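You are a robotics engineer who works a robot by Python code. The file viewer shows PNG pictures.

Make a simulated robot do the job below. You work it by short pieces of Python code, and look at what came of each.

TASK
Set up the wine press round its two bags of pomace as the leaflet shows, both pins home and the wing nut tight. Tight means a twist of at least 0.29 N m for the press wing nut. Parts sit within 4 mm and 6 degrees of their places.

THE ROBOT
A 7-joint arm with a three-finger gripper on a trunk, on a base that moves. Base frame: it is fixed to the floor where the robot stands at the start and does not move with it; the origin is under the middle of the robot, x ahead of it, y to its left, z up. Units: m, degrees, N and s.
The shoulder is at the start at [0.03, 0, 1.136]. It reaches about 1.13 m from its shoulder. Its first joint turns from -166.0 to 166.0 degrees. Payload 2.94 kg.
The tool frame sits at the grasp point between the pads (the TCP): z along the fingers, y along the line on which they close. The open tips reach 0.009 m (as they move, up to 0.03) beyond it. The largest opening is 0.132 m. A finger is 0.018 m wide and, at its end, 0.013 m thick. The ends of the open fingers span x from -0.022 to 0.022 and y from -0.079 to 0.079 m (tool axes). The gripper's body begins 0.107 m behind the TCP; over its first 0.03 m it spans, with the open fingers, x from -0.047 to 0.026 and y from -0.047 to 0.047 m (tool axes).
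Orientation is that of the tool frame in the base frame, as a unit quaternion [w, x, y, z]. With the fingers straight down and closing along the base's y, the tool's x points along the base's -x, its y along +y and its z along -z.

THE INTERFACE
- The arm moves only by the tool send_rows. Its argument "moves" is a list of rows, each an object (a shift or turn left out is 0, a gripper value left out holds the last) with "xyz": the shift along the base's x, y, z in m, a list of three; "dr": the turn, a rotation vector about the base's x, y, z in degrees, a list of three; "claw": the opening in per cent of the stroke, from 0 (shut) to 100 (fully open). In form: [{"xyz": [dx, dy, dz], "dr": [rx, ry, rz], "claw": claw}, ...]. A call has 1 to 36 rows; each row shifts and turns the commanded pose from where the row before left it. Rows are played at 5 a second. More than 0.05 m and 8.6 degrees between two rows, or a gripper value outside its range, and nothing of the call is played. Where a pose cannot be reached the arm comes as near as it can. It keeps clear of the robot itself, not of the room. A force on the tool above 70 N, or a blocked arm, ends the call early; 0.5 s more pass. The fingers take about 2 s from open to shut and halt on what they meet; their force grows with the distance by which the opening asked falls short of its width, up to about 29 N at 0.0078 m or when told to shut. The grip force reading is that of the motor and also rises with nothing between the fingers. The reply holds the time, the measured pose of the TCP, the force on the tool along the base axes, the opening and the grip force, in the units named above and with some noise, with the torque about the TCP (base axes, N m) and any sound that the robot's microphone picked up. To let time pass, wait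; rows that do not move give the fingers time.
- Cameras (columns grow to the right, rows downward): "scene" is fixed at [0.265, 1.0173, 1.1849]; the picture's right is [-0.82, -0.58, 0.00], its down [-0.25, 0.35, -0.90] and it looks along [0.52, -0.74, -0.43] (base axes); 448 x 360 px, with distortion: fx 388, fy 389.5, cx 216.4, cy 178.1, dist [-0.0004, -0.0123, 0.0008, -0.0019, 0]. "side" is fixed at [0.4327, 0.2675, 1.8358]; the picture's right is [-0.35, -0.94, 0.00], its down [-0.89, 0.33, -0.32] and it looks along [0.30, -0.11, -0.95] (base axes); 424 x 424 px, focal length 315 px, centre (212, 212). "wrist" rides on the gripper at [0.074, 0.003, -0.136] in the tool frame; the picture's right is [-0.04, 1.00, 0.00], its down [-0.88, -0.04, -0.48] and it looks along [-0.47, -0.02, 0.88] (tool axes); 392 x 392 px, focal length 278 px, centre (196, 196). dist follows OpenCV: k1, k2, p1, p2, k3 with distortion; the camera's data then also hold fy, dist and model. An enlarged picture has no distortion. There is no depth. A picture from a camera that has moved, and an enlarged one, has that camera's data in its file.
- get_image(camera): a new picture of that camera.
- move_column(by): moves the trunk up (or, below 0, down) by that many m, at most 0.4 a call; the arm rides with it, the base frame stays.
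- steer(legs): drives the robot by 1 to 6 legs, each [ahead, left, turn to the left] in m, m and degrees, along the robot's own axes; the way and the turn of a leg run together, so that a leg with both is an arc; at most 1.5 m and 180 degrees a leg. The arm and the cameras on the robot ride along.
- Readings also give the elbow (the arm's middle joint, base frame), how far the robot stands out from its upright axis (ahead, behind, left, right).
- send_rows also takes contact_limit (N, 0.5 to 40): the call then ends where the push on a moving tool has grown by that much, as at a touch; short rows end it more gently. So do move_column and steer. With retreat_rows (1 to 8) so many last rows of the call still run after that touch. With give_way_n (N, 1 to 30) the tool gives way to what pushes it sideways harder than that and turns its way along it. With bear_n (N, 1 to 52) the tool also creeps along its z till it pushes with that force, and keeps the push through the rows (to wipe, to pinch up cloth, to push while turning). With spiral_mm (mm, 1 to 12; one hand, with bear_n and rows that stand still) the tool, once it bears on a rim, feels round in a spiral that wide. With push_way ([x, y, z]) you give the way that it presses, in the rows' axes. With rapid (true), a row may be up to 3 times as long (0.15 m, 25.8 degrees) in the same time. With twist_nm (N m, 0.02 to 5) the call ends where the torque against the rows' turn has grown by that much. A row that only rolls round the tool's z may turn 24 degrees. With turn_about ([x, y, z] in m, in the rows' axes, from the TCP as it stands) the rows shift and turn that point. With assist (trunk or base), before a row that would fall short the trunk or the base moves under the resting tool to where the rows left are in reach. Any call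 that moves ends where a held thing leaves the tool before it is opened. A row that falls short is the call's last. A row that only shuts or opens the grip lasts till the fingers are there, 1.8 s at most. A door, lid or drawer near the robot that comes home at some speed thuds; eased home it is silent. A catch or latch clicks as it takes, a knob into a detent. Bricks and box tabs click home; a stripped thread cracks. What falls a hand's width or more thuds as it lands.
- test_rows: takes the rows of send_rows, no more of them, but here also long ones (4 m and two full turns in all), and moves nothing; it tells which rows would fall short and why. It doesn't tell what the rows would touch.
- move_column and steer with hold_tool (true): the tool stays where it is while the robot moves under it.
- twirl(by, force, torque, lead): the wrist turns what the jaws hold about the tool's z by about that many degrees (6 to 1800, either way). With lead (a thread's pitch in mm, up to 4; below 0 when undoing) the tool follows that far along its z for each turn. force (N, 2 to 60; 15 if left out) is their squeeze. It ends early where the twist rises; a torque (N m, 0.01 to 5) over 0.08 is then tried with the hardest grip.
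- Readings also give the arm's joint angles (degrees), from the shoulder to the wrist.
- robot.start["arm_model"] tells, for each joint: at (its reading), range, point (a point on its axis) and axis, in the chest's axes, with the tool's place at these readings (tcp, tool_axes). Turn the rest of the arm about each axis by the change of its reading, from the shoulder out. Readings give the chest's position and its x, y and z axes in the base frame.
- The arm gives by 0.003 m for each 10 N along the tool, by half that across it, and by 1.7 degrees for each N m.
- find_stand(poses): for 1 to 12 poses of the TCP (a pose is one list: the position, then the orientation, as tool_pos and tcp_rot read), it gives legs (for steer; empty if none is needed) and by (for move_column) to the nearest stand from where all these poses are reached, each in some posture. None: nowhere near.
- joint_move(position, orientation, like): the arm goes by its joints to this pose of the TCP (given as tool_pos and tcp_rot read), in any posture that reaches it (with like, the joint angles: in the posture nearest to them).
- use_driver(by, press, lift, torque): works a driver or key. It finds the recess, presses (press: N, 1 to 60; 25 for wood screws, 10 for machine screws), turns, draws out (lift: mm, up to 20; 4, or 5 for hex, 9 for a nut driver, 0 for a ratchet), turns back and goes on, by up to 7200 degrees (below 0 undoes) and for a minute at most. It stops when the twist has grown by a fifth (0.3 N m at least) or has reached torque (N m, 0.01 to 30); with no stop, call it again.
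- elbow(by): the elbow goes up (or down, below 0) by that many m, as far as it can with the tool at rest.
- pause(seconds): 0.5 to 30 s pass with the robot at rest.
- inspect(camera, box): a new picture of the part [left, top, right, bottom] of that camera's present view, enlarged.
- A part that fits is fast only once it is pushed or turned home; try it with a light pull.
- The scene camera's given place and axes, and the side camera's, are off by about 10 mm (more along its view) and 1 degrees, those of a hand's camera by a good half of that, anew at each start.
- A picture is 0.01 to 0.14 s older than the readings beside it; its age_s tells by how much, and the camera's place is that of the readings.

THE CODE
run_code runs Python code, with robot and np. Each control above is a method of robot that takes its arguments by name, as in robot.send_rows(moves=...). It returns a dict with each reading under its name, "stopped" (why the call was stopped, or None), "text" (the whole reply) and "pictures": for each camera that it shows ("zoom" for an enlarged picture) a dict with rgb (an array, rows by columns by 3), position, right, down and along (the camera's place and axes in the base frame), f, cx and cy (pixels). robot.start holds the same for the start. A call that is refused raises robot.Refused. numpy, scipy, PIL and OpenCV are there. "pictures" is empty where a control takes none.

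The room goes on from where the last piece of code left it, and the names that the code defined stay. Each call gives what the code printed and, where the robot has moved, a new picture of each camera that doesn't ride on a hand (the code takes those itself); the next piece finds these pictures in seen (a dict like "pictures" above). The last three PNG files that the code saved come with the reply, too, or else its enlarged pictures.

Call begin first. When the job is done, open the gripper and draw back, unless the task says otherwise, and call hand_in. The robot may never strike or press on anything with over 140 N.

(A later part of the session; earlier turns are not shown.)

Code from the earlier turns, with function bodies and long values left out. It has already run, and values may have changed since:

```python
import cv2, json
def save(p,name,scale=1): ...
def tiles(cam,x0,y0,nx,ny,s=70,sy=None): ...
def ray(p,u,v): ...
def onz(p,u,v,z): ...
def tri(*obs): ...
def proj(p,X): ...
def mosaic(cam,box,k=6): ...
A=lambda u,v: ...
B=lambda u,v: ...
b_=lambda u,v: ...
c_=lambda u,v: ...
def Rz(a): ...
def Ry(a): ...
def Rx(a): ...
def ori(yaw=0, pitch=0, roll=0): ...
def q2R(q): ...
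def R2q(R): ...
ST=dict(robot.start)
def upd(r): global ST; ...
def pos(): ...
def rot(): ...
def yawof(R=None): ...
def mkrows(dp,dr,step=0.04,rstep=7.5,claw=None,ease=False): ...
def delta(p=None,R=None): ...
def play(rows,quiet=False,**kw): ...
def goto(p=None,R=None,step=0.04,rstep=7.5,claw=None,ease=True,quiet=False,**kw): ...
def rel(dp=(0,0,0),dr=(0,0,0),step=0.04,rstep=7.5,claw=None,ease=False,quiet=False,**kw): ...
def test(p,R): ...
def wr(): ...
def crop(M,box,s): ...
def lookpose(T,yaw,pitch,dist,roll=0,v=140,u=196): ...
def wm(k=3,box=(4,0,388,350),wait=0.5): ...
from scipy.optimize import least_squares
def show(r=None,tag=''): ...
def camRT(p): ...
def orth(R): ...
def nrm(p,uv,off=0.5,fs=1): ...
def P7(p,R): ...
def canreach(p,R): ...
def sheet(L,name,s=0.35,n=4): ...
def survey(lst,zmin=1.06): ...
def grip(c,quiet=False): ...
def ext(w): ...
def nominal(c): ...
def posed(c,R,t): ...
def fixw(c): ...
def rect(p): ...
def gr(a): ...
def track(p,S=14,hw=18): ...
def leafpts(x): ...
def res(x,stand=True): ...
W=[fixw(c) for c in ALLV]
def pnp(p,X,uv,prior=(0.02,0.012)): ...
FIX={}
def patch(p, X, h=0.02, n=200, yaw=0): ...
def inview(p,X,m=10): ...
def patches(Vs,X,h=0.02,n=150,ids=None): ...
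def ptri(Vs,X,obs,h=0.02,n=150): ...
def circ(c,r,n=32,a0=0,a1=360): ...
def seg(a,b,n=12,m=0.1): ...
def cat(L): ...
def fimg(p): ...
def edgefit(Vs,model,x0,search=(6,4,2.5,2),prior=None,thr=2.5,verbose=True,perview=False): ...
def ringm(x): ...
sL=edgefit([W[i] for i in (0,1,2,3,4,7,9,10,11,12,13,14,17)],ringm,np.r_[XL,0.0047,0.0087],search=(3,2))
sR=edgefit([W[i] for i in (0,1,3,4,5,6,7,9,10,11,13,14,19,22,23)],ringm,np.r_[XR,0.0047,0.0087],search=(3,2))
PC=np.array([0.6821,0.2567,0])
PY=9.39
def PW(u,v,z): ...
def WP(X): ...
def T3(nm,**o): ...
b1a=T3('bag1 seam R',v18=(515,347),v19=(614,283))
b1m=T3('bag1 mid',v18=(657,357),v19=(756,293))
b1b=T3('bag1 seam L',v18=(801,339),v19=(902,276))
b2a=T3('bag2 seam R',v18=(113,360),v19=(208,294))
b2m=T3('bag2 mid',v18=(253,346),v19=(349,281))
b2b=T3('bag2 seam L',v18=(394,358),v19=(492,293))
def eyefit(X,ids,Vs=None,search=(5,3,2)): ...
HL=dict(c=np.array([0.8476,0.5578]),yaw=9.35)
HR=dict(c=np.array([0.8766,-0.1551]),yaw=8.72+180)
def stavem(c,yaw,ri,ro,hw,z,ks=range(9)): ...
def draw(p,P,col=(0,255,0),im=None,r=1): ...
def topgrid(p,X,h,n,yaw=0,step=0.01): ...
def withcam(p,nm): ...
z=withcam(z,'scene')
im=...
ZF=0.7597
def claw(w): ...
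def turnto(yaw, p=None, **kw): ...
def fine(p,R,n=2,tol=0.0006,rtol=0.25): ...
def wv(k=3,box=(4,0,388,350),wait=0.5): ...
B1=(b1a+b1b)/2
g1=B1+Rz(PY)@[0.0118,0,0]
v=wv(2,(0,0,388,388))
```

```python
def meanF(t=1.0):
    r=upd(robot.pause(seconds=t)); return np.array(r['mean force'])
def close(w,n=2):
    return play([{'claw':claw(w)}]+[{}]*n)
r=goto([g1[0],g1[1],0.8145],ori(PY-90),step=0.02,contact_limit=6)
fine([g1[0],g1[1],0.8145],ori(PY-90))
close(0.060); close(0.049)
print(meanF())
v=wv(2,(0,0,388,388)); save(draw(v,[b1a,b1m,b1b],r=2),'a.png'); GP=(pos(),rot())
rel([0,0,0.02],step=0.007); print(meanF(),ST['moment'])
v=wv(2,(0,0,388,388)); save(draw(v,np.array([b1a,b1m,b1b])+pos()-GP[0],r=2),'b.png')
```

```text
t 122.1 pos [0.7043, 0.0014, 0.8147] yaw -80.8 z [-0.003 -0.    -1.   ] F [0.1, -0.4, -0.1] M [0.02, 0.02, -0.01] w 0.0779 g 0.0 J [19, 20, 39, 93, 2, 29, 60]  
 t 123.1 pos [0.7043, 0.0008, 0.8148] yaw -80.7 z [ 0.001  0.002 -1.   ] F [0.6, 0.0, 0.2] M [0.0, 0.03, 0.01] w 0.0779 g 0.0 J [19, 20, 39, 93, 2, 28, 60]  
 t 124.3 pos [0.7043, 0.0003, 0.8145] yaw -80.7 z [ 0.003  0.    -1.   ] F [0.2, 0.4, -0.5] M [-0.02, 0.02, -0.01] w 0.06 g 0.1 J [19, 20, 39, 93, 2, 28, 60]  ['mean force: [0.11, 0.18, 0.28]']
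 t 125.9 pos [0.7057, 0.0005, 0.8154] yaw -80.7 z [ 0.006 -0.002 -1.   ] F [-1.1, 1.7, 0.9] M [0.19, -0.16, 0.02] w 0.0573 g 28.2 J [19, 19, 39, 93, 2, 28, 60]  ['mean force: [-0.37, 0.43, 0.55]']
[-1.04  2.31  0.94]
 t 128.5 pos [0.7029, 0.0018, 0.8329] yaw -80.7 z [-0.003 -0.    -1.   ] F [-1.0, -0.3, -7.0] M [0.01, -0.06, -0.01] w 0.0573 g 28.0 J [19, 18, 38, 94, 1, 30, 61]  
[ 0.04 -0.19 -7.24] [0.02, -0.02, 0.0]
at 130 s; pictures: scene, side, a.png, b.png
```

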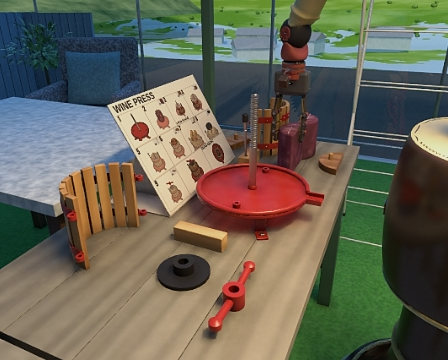

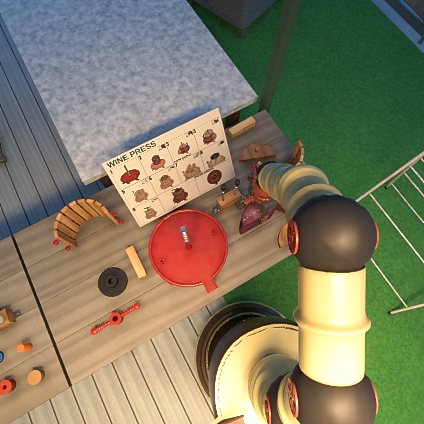

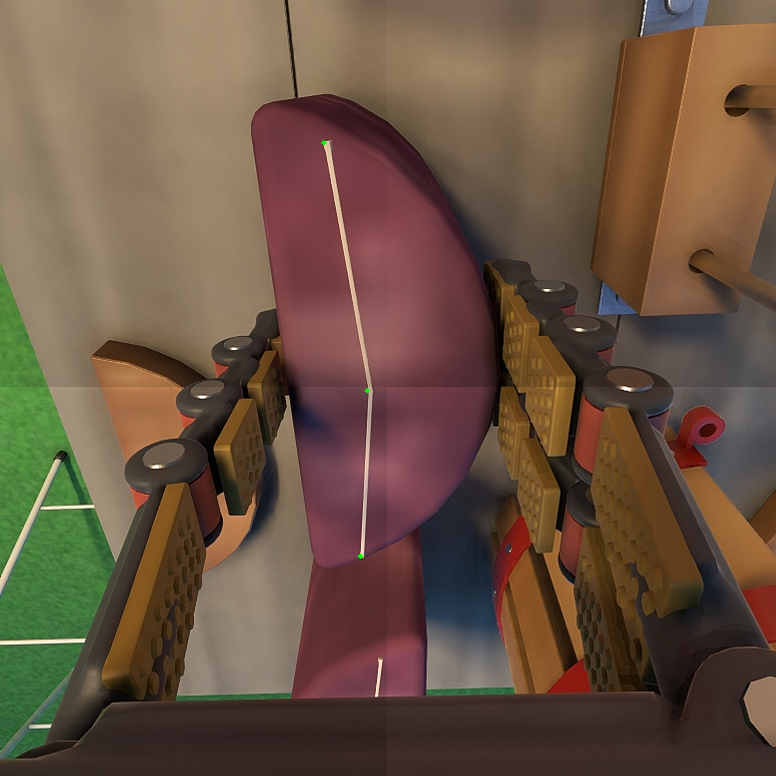

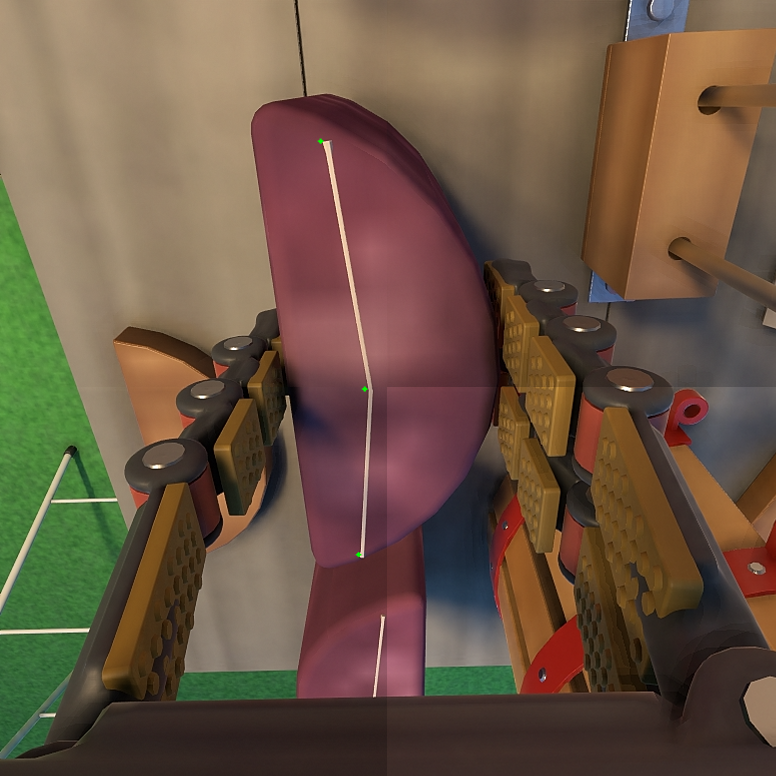

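```python
RB=ori(PY-90)
goto([g1[0],g1[1],0.93],RB,step=0.025)
goto(PW(-0.02,-0.12,0.93),RB,step=0.025)
goto(PW(0.072,-0.09,0.93),RB,step=0.025)
goto(PW(0.072,0,0.93),RB,step=0.02)
goto(PW(0.068,0,0.895),RB,step=0.015,contact_limit=5)
print(WP(pos()))
def fx(cam,box,k=6): return withcam(mosaic(cam,box,k),cam)
z=fx('scene',[190,50,330,215],4); save(z,'a.png',1.5)
v=wv(2,(0,0,388,388)); save(v,'b.png')
```

```text
t 131.8 pos [0.7038, -0.0008, 0.9311] yaw -80.8 z [ 0.003 -0.003 -1.   ] F [-0.6, 0.3, -8.0] M [-0.02, 0.0, 0.0] w 0.0573 g 28.5 J [19, 10, 34, 97, 1, 40, 61]  
 t 134.1 pos [0.6826, 0.1353, 0.9296] yaw -80.6 z [ 0.  0. -1.] F [0.3, 0.5, -7.2] M [0.01, -0.01, 0.01] w 0.0573 g 28.8 J [4, 4, 36, 104, 2, 37, 75]  
 t 135.8 pos [0.7684, 0.1796, 0.9291] yaw -80.6 z [ 0.  0. -1.] F [-0.1, -0.1, -8.5] M [0.02, -0.06, 0.01] w 0.0573 g 28.5 J [-1, 14, 32, 91, 2, 42, 80]  
 t 137.6 pos [0.754, 0.2685, 0.9316] yaw -80.8 z [ 0.  0. -1.] F [0.6, 0.3, -7.8] M [0.04, -0.02, -0.04] w 0.0573 g 28.4 J [-10, 13, 32, 92, 2, 42, 90]  
 t 139.7 pos [0.7497, 0.2687, 0.8943] yaw -80.6 z [ 0.  0. -1.] F [-0.2, -0.5, -7.0] M [0.04, -0.03, 0.0] w 0.0573 g 28.6 J [-10, 15, 34, 92, 2, 38, 90]  
[0.0687 0.0008 0.8943]
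at 140 s; pictures: scene, side, a.png, b.png
```

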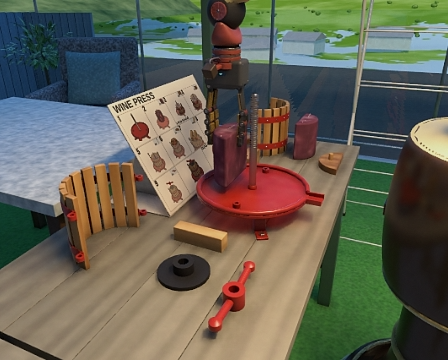

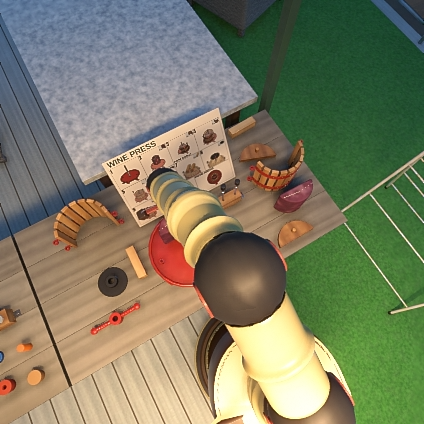

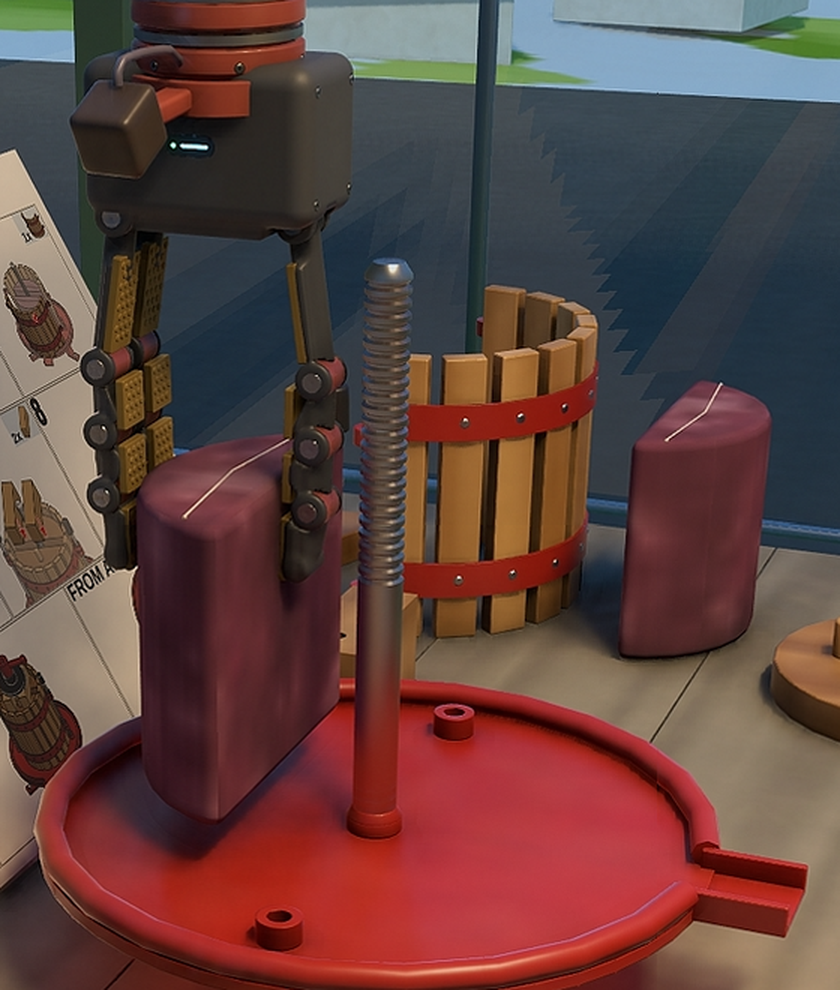

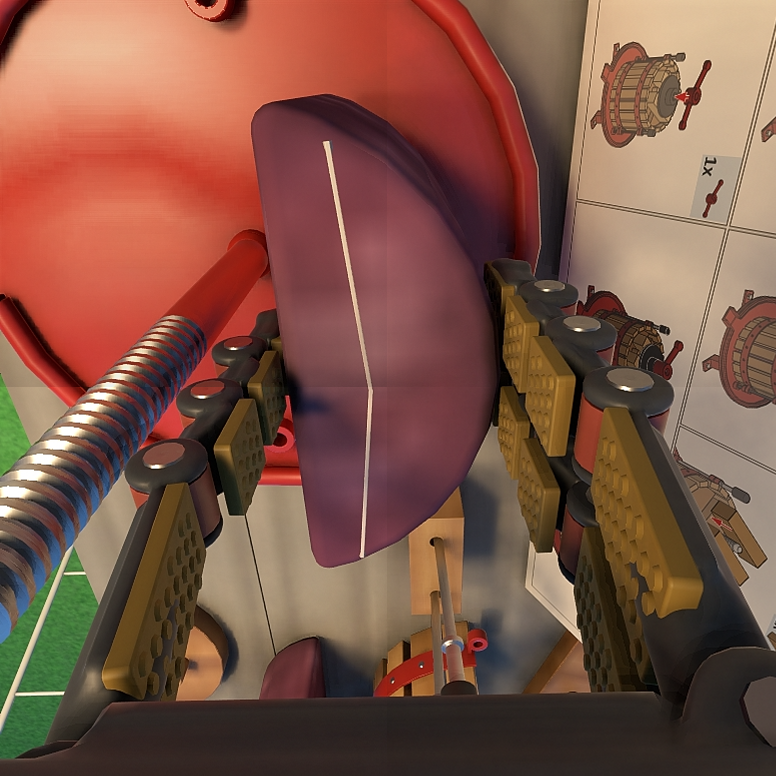

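```python
goto(PW(0.064,0,0.881),RB,step=0.006)
fine(PW(0.064,0,0.881),RB)
for i in range(12):
    r=play([{'xyz':[0,0,-0.001]},{},{},{}],quiet=True); F=r['mean force']; print(WP(pos()),F)
    if F[2]>-2: break
```

```text
t 141.7 pos [0.7448, 0.2667, 0.8802] yaw -80.7 z [ 0.  0. -1.] F [0.3, -0.2, -7.2] M [-0.01, -0.02, 0.03] w 0.0573 g 28.2 J [-10, 16, 35, 93, 2, 36, 89]  
 t 142.8 pos [0.745, 0.266, 0.8822] yaw -80.2 z [ 0.004 -0.001 -1.   ] F [0.3, 0.2, -7.7] M [-0.01, 0.0, 0.01] w 0.0573 g 28.5 J [-10, 16, 35, 93, 2, 36, 89]  
[0.0643 0.0014 0.8817] [0.32, 0.0, -7.05]
[ 0.0652 -0.0001  0.8799] [0.24, 0.26, -7.4]
[0.0641 0.0002 0.8781] [-0.11, -0.38, -7.21]
[0.0641 0.0003 0.8783] [0.16, -0.02, -7.39]
[0.063  0.0004 0.877 ] [-0.29, 0.04, -7.36]
[ 0.0649 -0.001   0.8772] [0.24, 0.01, -7.44]
[0.0645 0.0001 0.8766] [-0.01, -0.02, -7.19]
[0.0646 0.0003 0.8745] [-0.02, -0.02, -7.34]
[ 0.0646 -0.      0.874 ] [-0.88, 0.3, -3.91]
[0.0635 0.     0.8735] [-0.3, -0.48, -2.5]
[0.064  0.0001 0.8736] [-2.01, -0.56, 1.34]
at 153 s; pictures: scene, side
```

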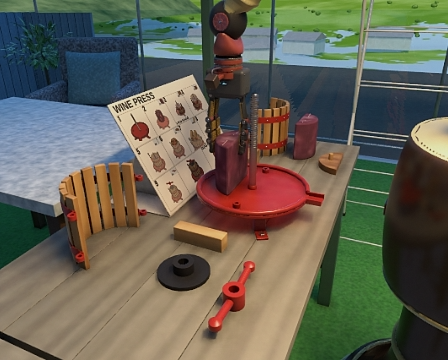

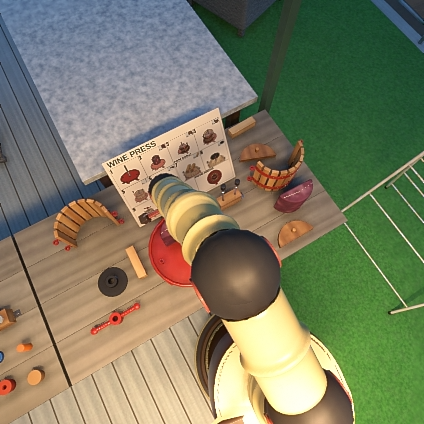

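```python
close(0.064)
rel([0,0,0.06],step=0.012)
rel([0,0,0.11],step=0.03)
def seam(views,c,yaw,z=ZF+0.125,verbose=True):
    # fit the white seam (ridge) of a bag: c = middle of the seam's ends, yaw = way to the arc
    x=np.array([c[0],c[1],yaw],float)
    pts=[]
    for p in views:
        a=patch(p,np.r_[c[:2],z],0.085,680,yaw).astype(int)
        g=a[...,1].astype(np.uint8); th=cv2.morphologyEx(g,cv2.MORPH_TOPHAT,np.ones((13,1),np.uint8))
        m=(th>45)&(a[...,1]>130); m[:260]=0;m[400:]=0
        n,lab,st,_=cv2.connectedComponentsWithStats(m.astype(np.uint8))
        k=1+np.argmax(st[1:,2]); vv,uu=np.nonzero(lab==k)
        q=np.c_[-(vv-339.5),-(uu-339.5)]*0.00025
        f=lambda y:(lambda w:w[:,0]-0.006*(1-np.abs(w[:,1])/0.06))((q-y[:2])@Rz(y[2])[:2,:2])
        s=least_squares(f,[0,(q[:,1].min()+q[:,1].max())/2,0],x_scale=[1e-3,1e-3,1],loss='soft_l1',f_scale=0.0005).x
        cc=np.r_[c[:2],z]+Rz(yaw)@[s[0],s[1],0]
        if verbose: print('seam',WP(cc),'yaw',round(yaw+s[2]-PY,2),'len',round(np.ptp(q[:,1]),4),'vmid',round((q[:,1].min()+q[:,1].max())/2,4))
        pts.append(np.r_[cc,yaw+s[2]])
    return np.mean(pts,0)
turnto(PY,PW(0.14,0,1.045))
goto(PW(0.14,0,1.045),ori(PY),claw=80)
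v=wv(3); save(v,'a.png'); seam([v],PW(0.053,0,0),PY)
```

```text
t 155.4 pos [0.7446, 0.2666, 0.8753] yaw -80.2 z [ 0.007 -0.004 -1.   ] F [0.5, -0.4, -0.6] M [-0.01, 0.01, -0.01] w 0.064 g 0.0 J [-10, 16, 35, 93, 2, 36, 89]  ['mean force: [0.24, -0.17, -1.34]']
 t 156.9 pos [0.7455, 0.2676, 0.9322] yaw -80.2 z [ 0.007 -0.004 -1.   ] F [0.3, 0.3, 0.3] M [-0.01, -0.02, -0.01] w 0.064 g 0.1 J [-10, 12, 33, 94, 1, 41, 89]  
 t 158.2 pos [0.744, 0.2668, 1.0421] yaw -80.2 z [ 0.006 -0.002 -1.   ] F [0.1, -1.0, 0.3] M [-0.01, 0.01, 0.0] w 0.064 g 0.0 J [-10, 6, 27, 93, 1, 54, 90]  
 t 161.7 pos [0.8221, 0.2798, 1.0441] yaw 9.2 z [-0.002 -0.002 -1.   ] F [0.7, 0.1, 0.1] M [-0.02, 0.0, 0.01] w 0.064 g 0.1 J [-10, 17, 23, 81, 1, 59, 0]  
 t 163.8 pos [0.8194, 0.281, 1.0449] yaw 9.9 z [ 0.002 -0.002 -1.   ] F [-0.7, 0.2, 1.0] M [0.0, -0.01, 0.01] w 0.1059 g 0.0 J [-10, 17, 24, 81, 1, 59, 0]  
seam [ 0.0521 -0.0002  0.8847] yaw 0.46 len 0.1198 vmid 0.0
at 164 s; pictures: scene, side, a.png
```

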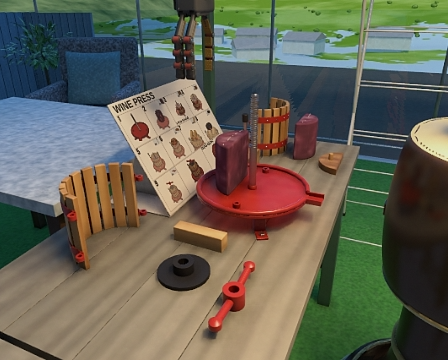

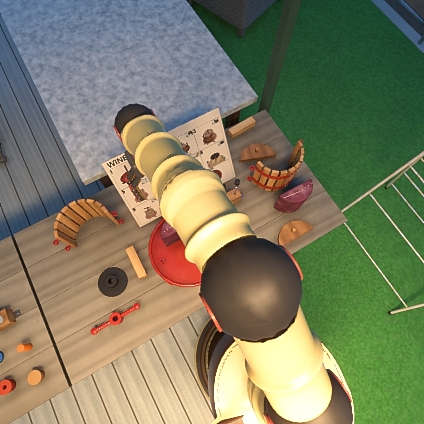

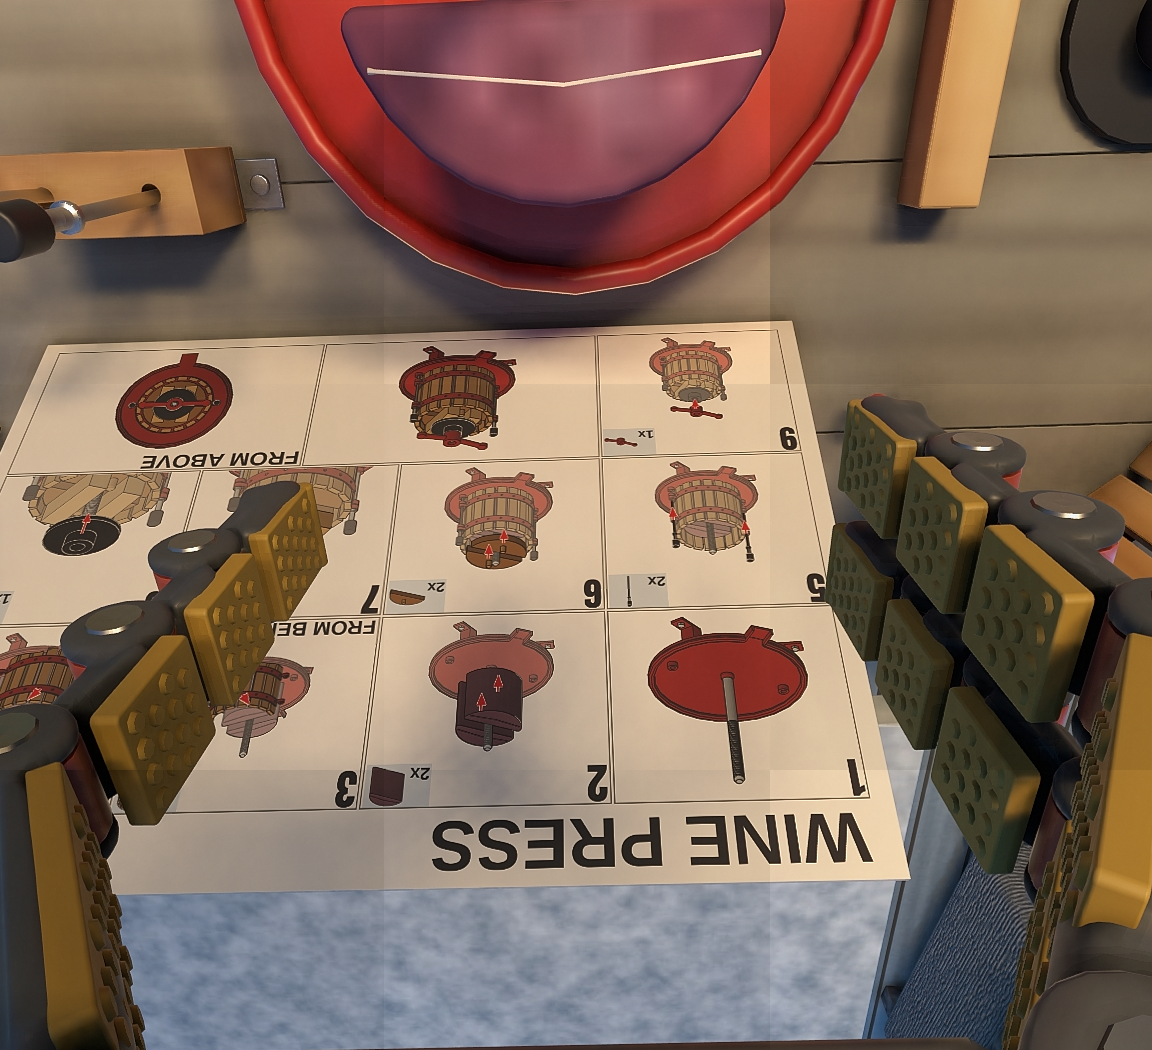

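```python
RP=ori(PY+90,0,22)
turnto(PY+90,PW(0.13,0,1.02)); grip(2)
goto(PW(0.122,0,0.94),RP,step=0.025)
z0=fx('scene',[195,110,270,170],6); seam([z0],PW(0.052,0,0),PY)
r=goto(PW(0.121,0,0.804),RP,step=0.02,contact_limit=4); print(WP(pos()))
z=fx('scene',[170,100,300,215],5); save(z,'a.png',1.5)
```

```text
t 167.7 pos [0.8109, 0.2779, 1.0187] yaw 99.2 z [ 0.    -0.003 -1.   ] F [-0.2, -1.0, -0.4] M [0.0, 0.02, -0.03] w 0.1059 g 0.1 J [-10, 16, 25, 83, 1, 56, -90]  
 t 169.4 pos [0.8096, 0.2778, 1.019] yaw 99.1 z [ 0.002 -0.001 -1.   ] F [-0.5, 0.1, -0.3] M [-0.05, -0.03, 0.02] w 0.0034 g 0.0 J [-10, 16, 25, 83, 1, 55, -90]  ['mean force: [0.29, 0.13, 0.1]']
 t 171.3 pos [0.8037, 0.2759, 0.9403] yaw 99.4 z [-0.372 -0.063 -0.926] F [0.2, 0.1, -0.6] M [0.05, 0.03, -0.02] w 0.0034 g 0.0 J [-10, 36, 22, 69, 1, 76, -90]  
seam [0.0516 0.0001 0.8847] yaw 0.29 len 0.1208 vmid 0.0007
 t 177.1 pos [0.8011, 0.2769, 0.8047] yaw 99.5 z [-0.372 -0.06  -0.926] F [0.1, 0.3, -0.2] M [-0.01, -0.01, 0.03] w 0.0034 g 0.2 J [-10, 45, 26, 66, 2, 66, -90]  
[0.1207 0.0005 0.8047]
at 177 s; pictures: scene, side, a.png
```

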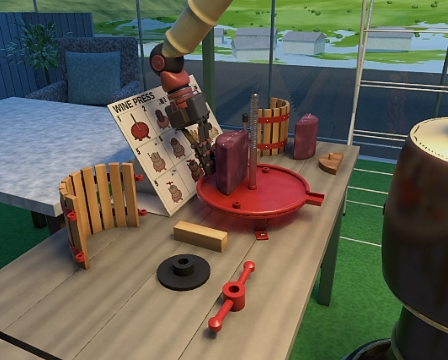

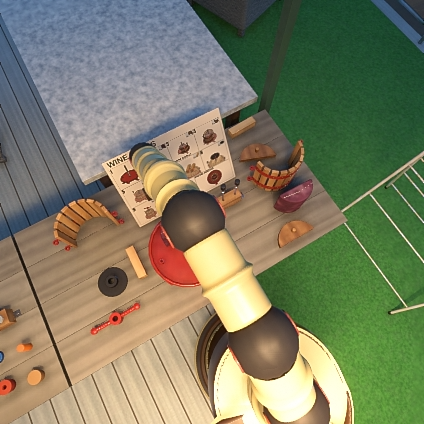

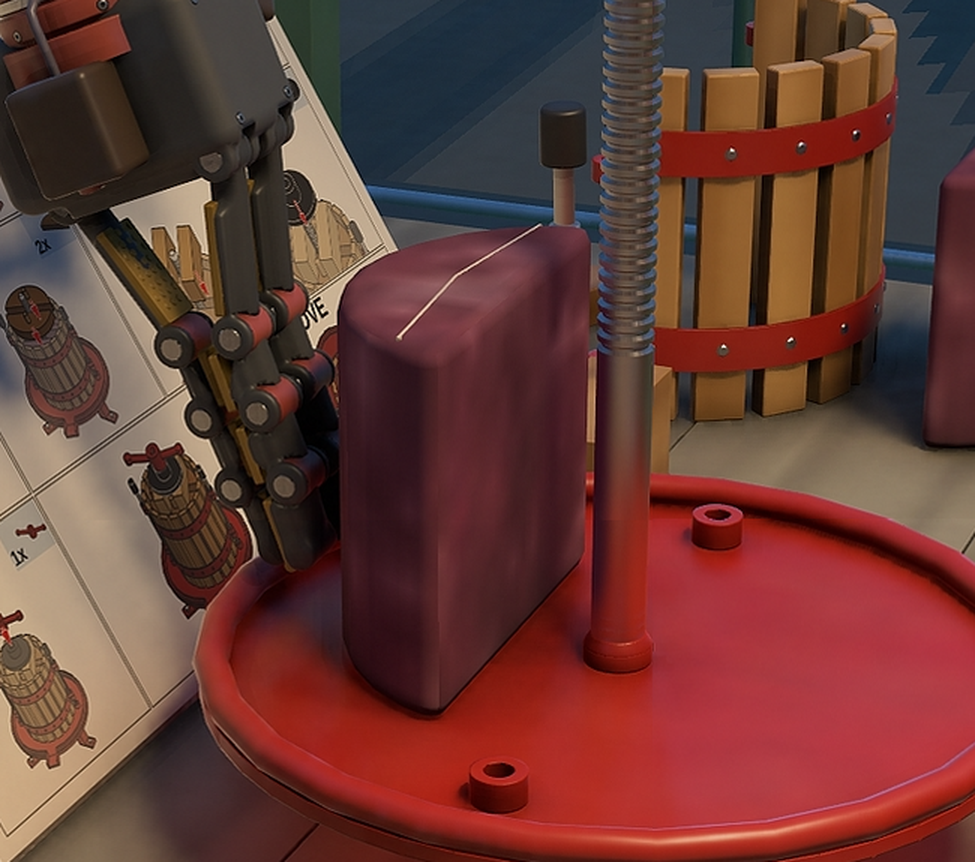

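```python
U=Rz(PY)@np.array([1.,0,0]); V=Rz(PY)@np.array([0,1.,0]); Z=np.array([0,0,1.])
def step(d,n=1,still=3):
    r=play([{'xyz':(np.array(d)/n).tolist()}]*n+[{}]*still,quiet=True); F=np.array(r.get('mean force',r['ft_force']))
    print(WP(pos()),'F(u,v,z)',(F@Rz(PY)).round(2),'M',(np.array(r['moment'])@Rz(PY)).round(2)); return F@Rz(PY)
step(-0.005*U-0.004*Z,3)
for i in range(3):
    F=step(-0.004*U,3)
    z0=fx('scene',[200,115,272,172],6); seam([z0],PW(0.045,0,0),PY)
    if abs(F[0])>10: break
save(fx('scene',[170,100,300,215],4),'a.png',1.5)
```

```text
[ 0.116  -0.      0.8007] F(u,v,z) [-0.05  0.33  0.  ] M [ 0.02 -0.02  0.03]
[0.1116 0.0011 0.7996] F(u,v,z) [ 1.64 -1.13 -0.01] M [ 0.01 -0.04  0.  ]
seam [0.0515 0.0002 0.8847] yaw 0.29 len 0.1205 vmid 0.0009
[0.1084 0.0005 0.8016] F(u,v,z) [ 2.86 -0.17  1.47] M [-0.03 -0.01  0.  ]
seam [0.0502 0.0005 0.8847] yaw 0.26 len 0.121 vmid 0.0011
[0.106  0.0004 0.8017] F(u,v,z) [ 3.26 -0.55  1.3 ] M [-0.01 -0.06  0.04]
seam [0.0476 0.0002 0.8847] yaw 0.11 len 0.1208 vmid 0.001
at 182 s; pictures: scene, side, a.png
```

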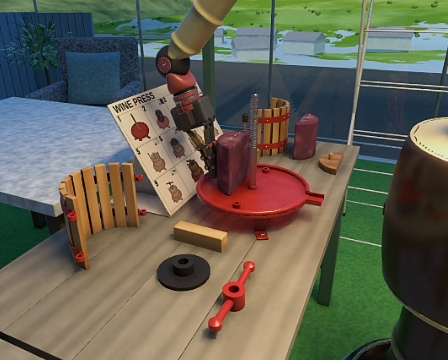

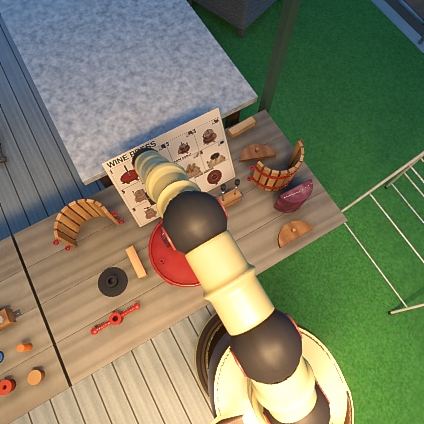

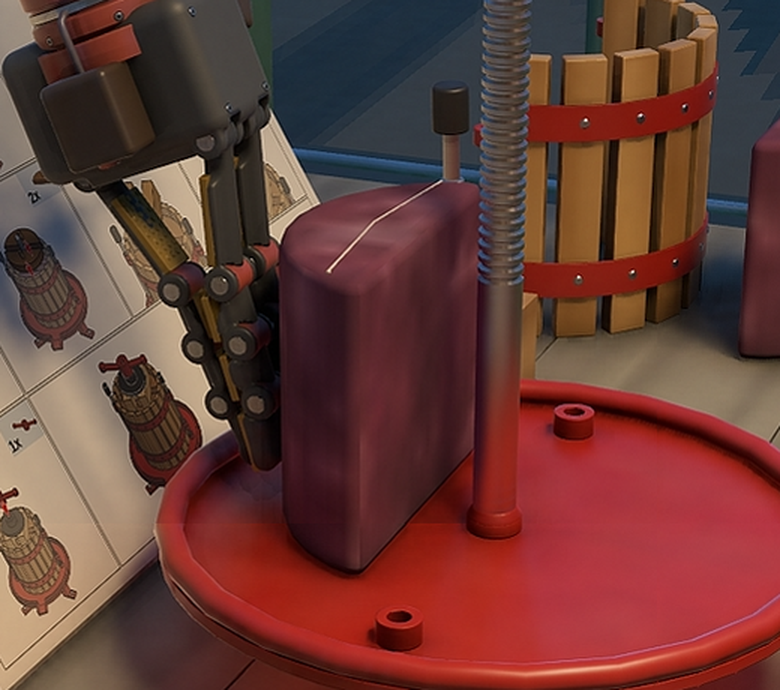

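```python
F=step(-0.012*U,9)
for i in range(4):
    z0=fx('scene',[200,115,272,172],6); s_=WP(seam([z0],PW(0.034,0,0),PY)[:3])
    d=s_[0]+0.0004-0.030
    if d<0.0006 or abs(F[0])>8: break
    F=step(-min(d,0.004)*U,3)
step(0.010*U,3)
rel(0.01*U+0.06*Z,step=0.02)
goto(PW(0.13,0,1.03),ori(PY+90),step=0.03)
grip(80,quiet=True)
goto(PW(0.06,0,1.05),ori(PY+90),step=0.03)
v=wv(3); save(v,'a.png'); seam([v],PW(0.03,0,0),PY)
```

```text
[0.0937 0.0006 0.8015] F(u,v,z) [3.06 0.06 1.03] M [ 0.   -0.03  0.03]
seam [0.0352 0.0004 0.8847] yaw 0.01 len 0.121 vmid 0.0009
[0.0878 0.0006 0.8003] F(u,v,z) [ 3.07 -0.22  1.1 ] M [ 0.   -0.03  0.01]
seam [0.0308 0.0005 0.8847] yaw 0.38 len 0.1208 vmid 0.0012
[0.0873 0.0005 0.8004] F(u,v,z) [3.1  0.93 0.88] M [-0.   -0.02  0.  ]
seam [0.0304 0.0006 0.8847] yaw 0.38 len 0.087 vmid 0.0181
[0.0884 0.0003 0.8009] F(u,v,z) [3.18 0.24 0.89] M [ 0.01 -0.04  0.02]
seam [0.0294 0.0008 0.8847] yaw 0.33 len 0.1195 vmid 0.0021
[0.0966 0.0003 0.8009] F(u,v,z) [-0.04  0.4   0.5 ] M [-0.01  0.01 -0.01]
 t 191.4 pos [0.7875, 0.2746, 0.8603] yaw 99.5 z [-0.371 -0.058 -0.927] F [0.8, 0.7, 0.3] M [-0.02, 0.0, -0.01] w 0.0032 g 0.1 J [-10, 38, 25, 71, 2, 68, -90]  
 t 193.5 pos [0.8094, 0.2784, 1.0301] yaw 99.4 z [-0.001 -0.004 -1.   ] F [-0.3, 0.6, -1.1] M [0.07, -0.01, 0.0] w 0.0032 g 0.0 J [-10, 16, 25, 83, 1, 57, -90]  
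 t 197.0 pos [0.7418, 0.2672, 1.0472] yaw 99.4 z [ 0.001  0.004 -1.   ] F [0.5, -0.1, -0.5] M [0.02, -0.01, 0.0] w 0.1055 g 0.0 J [-10, 5, 27, 93, 2, 54, -90]  
seam [ 0.0299 -0.0002  0.8847] yaw 0.31 len 0.1198 vmid 0.0
at 197 s; pictures: scene, side, a.png
```

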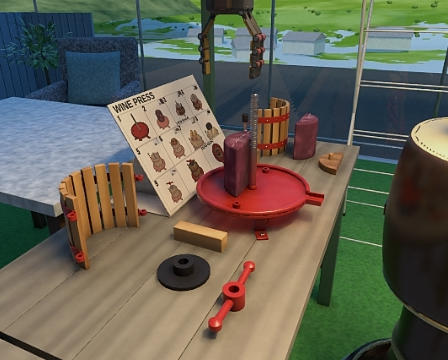

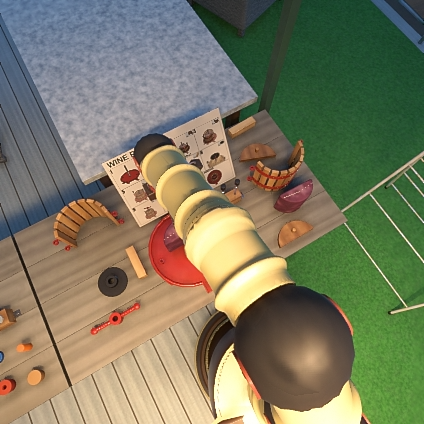

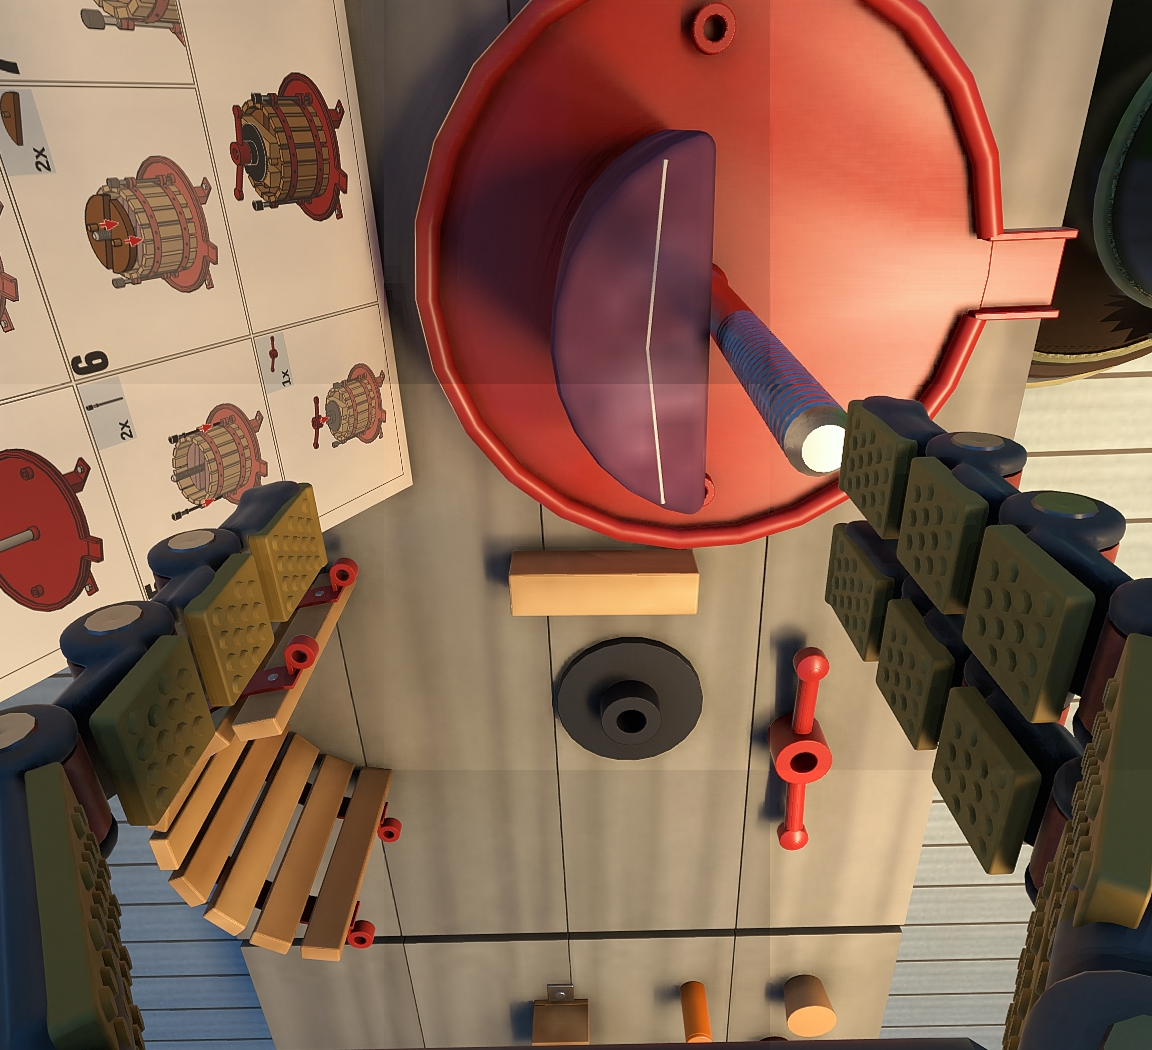

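```python
B2=(b2a+b2b)/2; y2=PY-1.2; g2=B2+Rz(y2)@[-0.0118,0,0]; RB2=ori(y2+90)
goto([g2[0],g2[1]+0.05,1.03],RB2,claw=claw(0.074))
goto([g2[0],g2[1],0.91],RB2,step=0.03)
v=wv(2,(0,0,388,388)); save(draw(v,[b2a,b2m,b2b],r=2),'a.png'); seam([v],B2,y2+180)
r=goto([g2[0],g2[1],0.8145],RB2,step=0.02,contact_limit=5)
save(fx('scene',[250,60,350,170],5),'b.png',1.5)
```

```text
t 200.5 pos [0.7089, -0.1204, 1.0291] yaw 98.2 z [ 0.001  0.002 -1.   ] F [-0.2, -0.5, 0.4] M [-0.01, -0.02, 0.0] w 0.0737 g 0.0 J [30, 12, 27, 88, 1, 55, -129]  
 t 202.4 pos [0.7128, -0.17, 0.9115] yaw 98.1 z [ 0.001  0.002 -1.   ] F [-0.2, 0.2, -0.1] M [0.01, 0.01, 0.03] w 0.0737 g 0.1 J [34, 22, 31, 83, 1, 44, -133]  
seam [-0.0319 -0.4455  0.8847] yaw 178.79 len 0.0872 vmid 0.0188
 t 207.2 pos [0.7116, -0.1705, 0.8138] yaw 98.1 z [ 0. -0. -1.] F [-0.2, 0.3, 0.9] M [-0.04, 0.01, 0.02] w 0.0737 g 0.0 J [34, 29, 35, 81, 1, 36, -133]
at 207 s; pictures: scene, side, a.png, b.png
```

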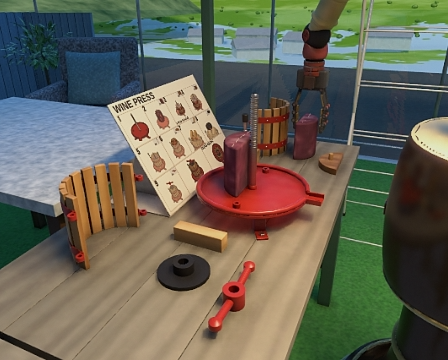

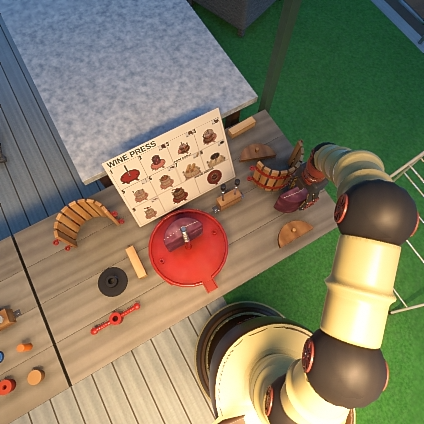

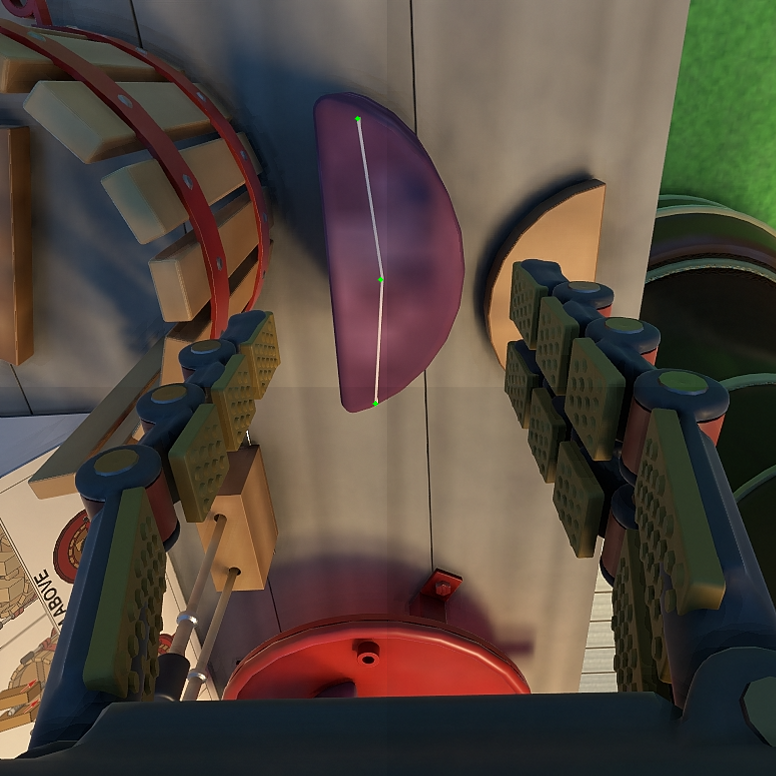

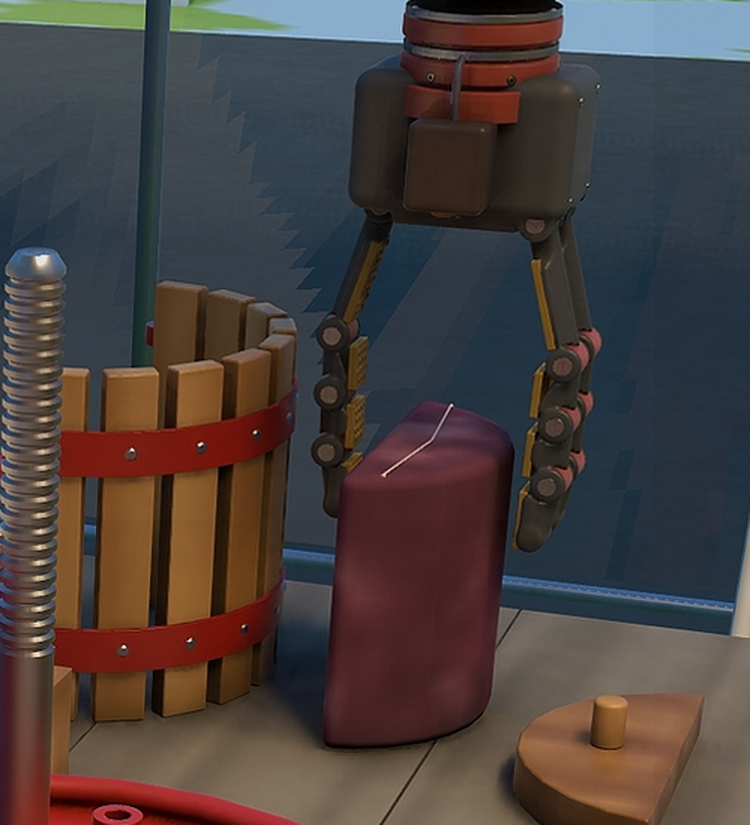

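```python
close(0.060); close(0.049)
print(meanF(0.5)); GP=(pos(),rot())
rel([0,0,0.02],step=0.007); print(meanF(0.5))
RB=ori(PY+90)
goto([g2[0],g2[1],0.93],RB2,step=0.025)
goto(PW(-0.075,-0.15,0.93),RB,step=0.025)
goto(PW(-0.072,0,0.93),RB,step=0.02)
goto(PW(-0.065,0,0.885),RB,step=0.012,contact_limit=5)
print(WP(pos()))
z=fx('scene',[190,60,330,225],4); save(z,'a.png',1.5)
v=wv(2,(0,0,388,388)); save(v,'b.png'); seam([v],PW(-0.053,0,0),PY+180,z=ZF+0.125+pos()[2]-0.8745)
```

```text
t 208.6 pos [0.7109, -0.1702, 0.8134] yaw 97.9 z [-0.004 -0.005 -1.   ] F [-0.2, 0.2, -0.8] M [0.02, 0.05, 0.02] w 0.0596 g 0.0 J [34, 29, 35, 81, 0, 36, -132]  ['mean force: [0.16, -0.27, -0.19]']
 t 210.0 pos [0.7114, -0.1707, 0.8135] yaw 98.0 z [-0.001 -0.007 -1.   ] F [3.1, -0.3, 1.1] M [0.0, -0.04, 0.05] w 0.0573 g 23.7 J [34, 29, 35, 81, 0, 36, -132]  ['mean force: [1.39, 0.2, 0.17]']
[2.6  0.54 0.51]
 t 211.7 pos [0.7093, -0.1718, 0.8322] yaw 98.0 z [-0.005 -0.006 -1.   ] F [0.6, 0.5, -7.2] M [0.0, 0.03, 0.02] w 0.0573 g 23.7 J [34, 27, 34, 82, 0, 37, -132]  
[-0.04  0.14 -7.23]
 t 214.0 pos [0.7119, -0.1701, 0.933] yaw 98.4 z [-0.     0.003 -1.   ] F [-0.4, -0.1, -6.6] M [-0.01, 0.02, -0.03] w 0.0573 g 23.8 J [34, 20, 30, 84, 1, 46, -133]  
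 t 217.3 pos [0.6316, 0.0973, 0.9287] yaw 99.4 z [-0.004 -0.002 -1.   ] F [0.2, 0.1, -7.5] M [-0.03, 0.01, -0.01] w 0.0573 g 23.6 J [10, -2, 38, 110, 1, 35, -110]  
 t 220.0 pos [0.6112, 0.2426, 0.9296] yaw 99.2 z [ 0.001  0.007 -1.   ] F [1.0, -0.6, -7.8] M [-0.01, 0.01, 0.04] w 0.0573 g 24.2 J [-10, -4, 38, 113, 2, 33, -91]  
 t 222.3 pos [0.6183, 0.2467, 0.8847] yaw 99.3 z [ 0.006 -0.002 -1.   ] F [0.1, 0.3, -8.3] M [-0.03, 0.03, 0.0] w 0.0573 g 24.0 J [-11, 0, 41, 110, 2, 28, -90]  
[-0.0646  0.0005  0.8847]
seam [-0.0531  0.0008  0.8952] yaw 179.95 len 0.1198 vmid -0.0007
at 223 s; pictures: scene, side, a.png, b.png
```

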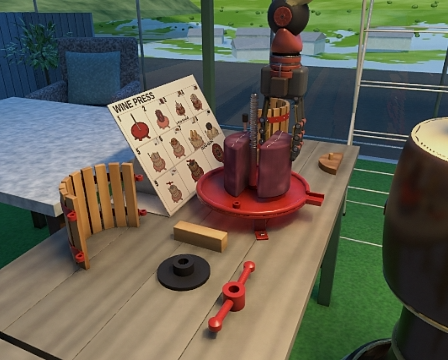

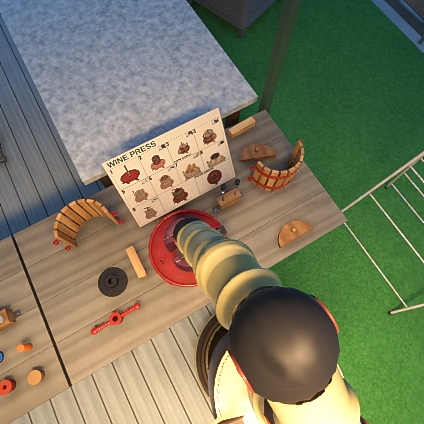

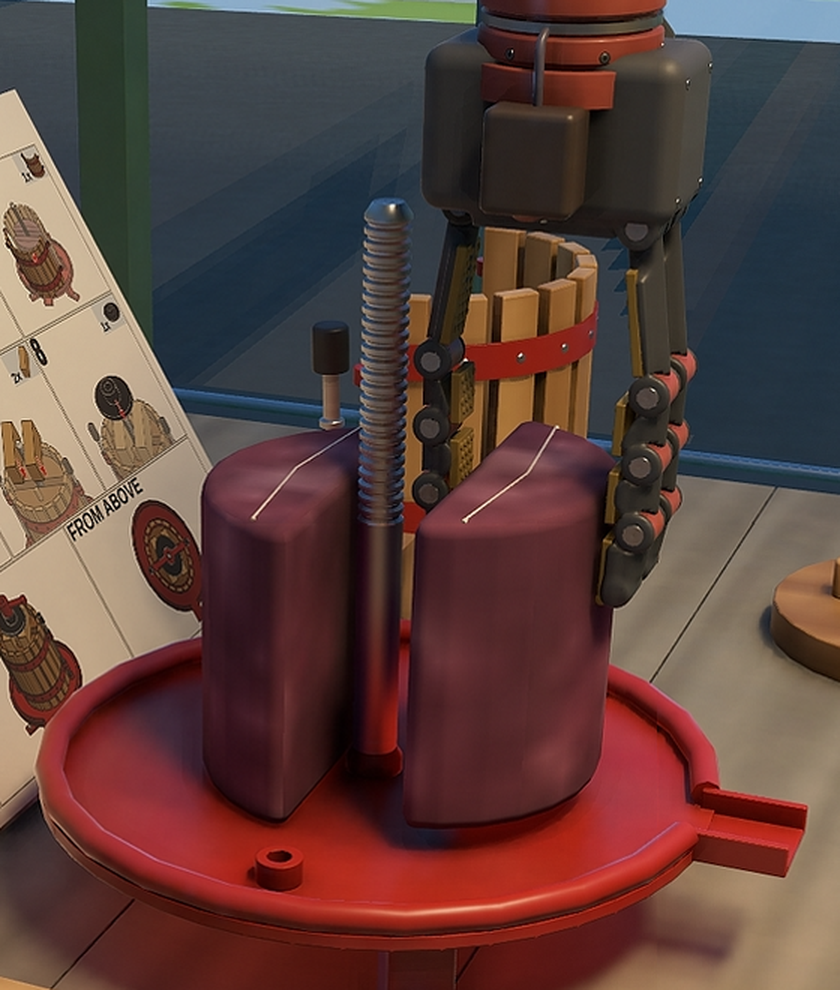

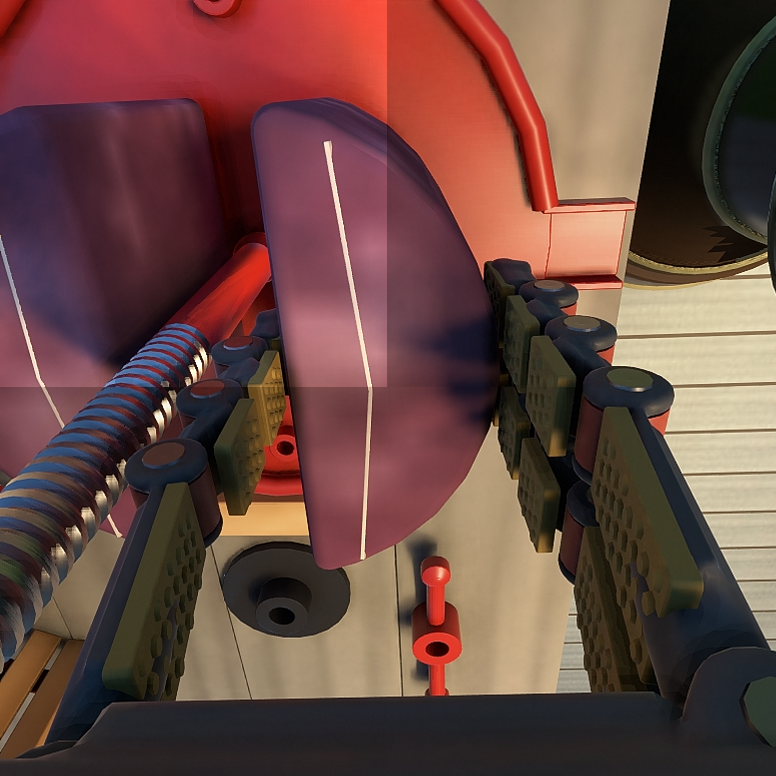

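```python
step(-0.008*Z-0.0004*V,4)
for i in range(10):
    F=step(-0.001*Z)
    if F[2]>-1.5: break
close(0.064)
rel([0,0,0.06],step=0.012)
rel([0,0,0.10],step=0.03)
goto(PW(-0.11,0,1.03),ori(PY+90),claw=2)
turnto(PY-90)
RP=ori(PY-90,0,22)
test(PW(-0.122,0,0.94),RP);test(PW(-0.122,0,0.80),RP)
z0=fx('scene',[235,118,307,175],6); seam([z0],PW(-0.053,0,0),PY+180)
```

```text
[-0.0647  0.0015  0.8763] F(u,v,z) [ 0.15 -0.   -7.45] M [-0.01  0.03 -0.03]
[-0.0631  0.0002  0.8758] F(u,v,z) [ 0.14 -0.37 -7.85] M [ 0.    0.03 -0.04]
[-0.064   0.0002  0.8758] F(u,v,z) [-0.21 -0.1  -7.17] M [-0.03  0.09 -0.03]
[-0.0638  0.0006  0.8742] F(u,v,z) [ 0.22  0.24 -5.78] M [-0.02  0.1  -0.04]
[-0.0637  0.0006  0.8742] F(u,v,z) [ 0.21  1.41 -1.87] M [ 0.03  0.12 -0.01]
[-0.0635  0.0007  0.8741] F(u,v,z) [0.41 1.2  1.49] M [-0.05  0.15 -0.03]
 t 230.3 pos [0.619, 0.2467, 0.8745] yaw 99.3 z [ 0.009 -0.005 -1.   ] F [-0.4, 0.3, 0.0] M [0.0, 0.02, 0.03] w 0.0643 g 0.1 J [-11, 1, 42, 110, 2, 27, -90]  ['mean force: [0.0, 0.31, -1.27]']
 t 231.7 pos [0.619, 0.2464, 0.9329] yaw 99.3 z [ 0.009 -0.005 -1.   ] F [0.5, 0.2, 0.4] M [0.05, 0.02, -0.02] w 0.0643 g 0.0 J [-11, -4, 38, 112, 2, 34, -90]  
 t 233.1 pos [0.6184, 0.2471, 1.033] yaw 99.3 z [ 0.007 -0.004 -1.   ] F [0.0, 0.4, 0.0] M [0.01, 0.06, 0.01] w 0.0643 g 0.0 J [-11, -10, 31, 112, 1, 47, -90]  
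 t 234.5 pos [0.5751, 0.2387, 1.0291] yaw 99.2 z [ 0.004  0.002 -1.   ] F [0.1, 0.7, 0.1] M [0.02, -0.05, -0.01] w 0.0022 g 0.0 J [-10, -15, 31, 118, 2, 46, -90]  
 t 240.1 pos [0.5734, 0.24, 1.0289] yaw -80.2 z [ 0.01  -0.003 -1.   ] F [-0.4, -0.1, 0.3] M [0.0, 0.02, 0.0] w 0.0022 g 0.1 J [-11, -16, 31, 118, 1, 46, 90]  
every row is in reach
every row is in reach
seam [-0.0515  0.0015  0.8847] yaw 179.87 len 0.1215 vmid -0.0024
at 240 s; pictures: scene, side, 624_zoom.png
```

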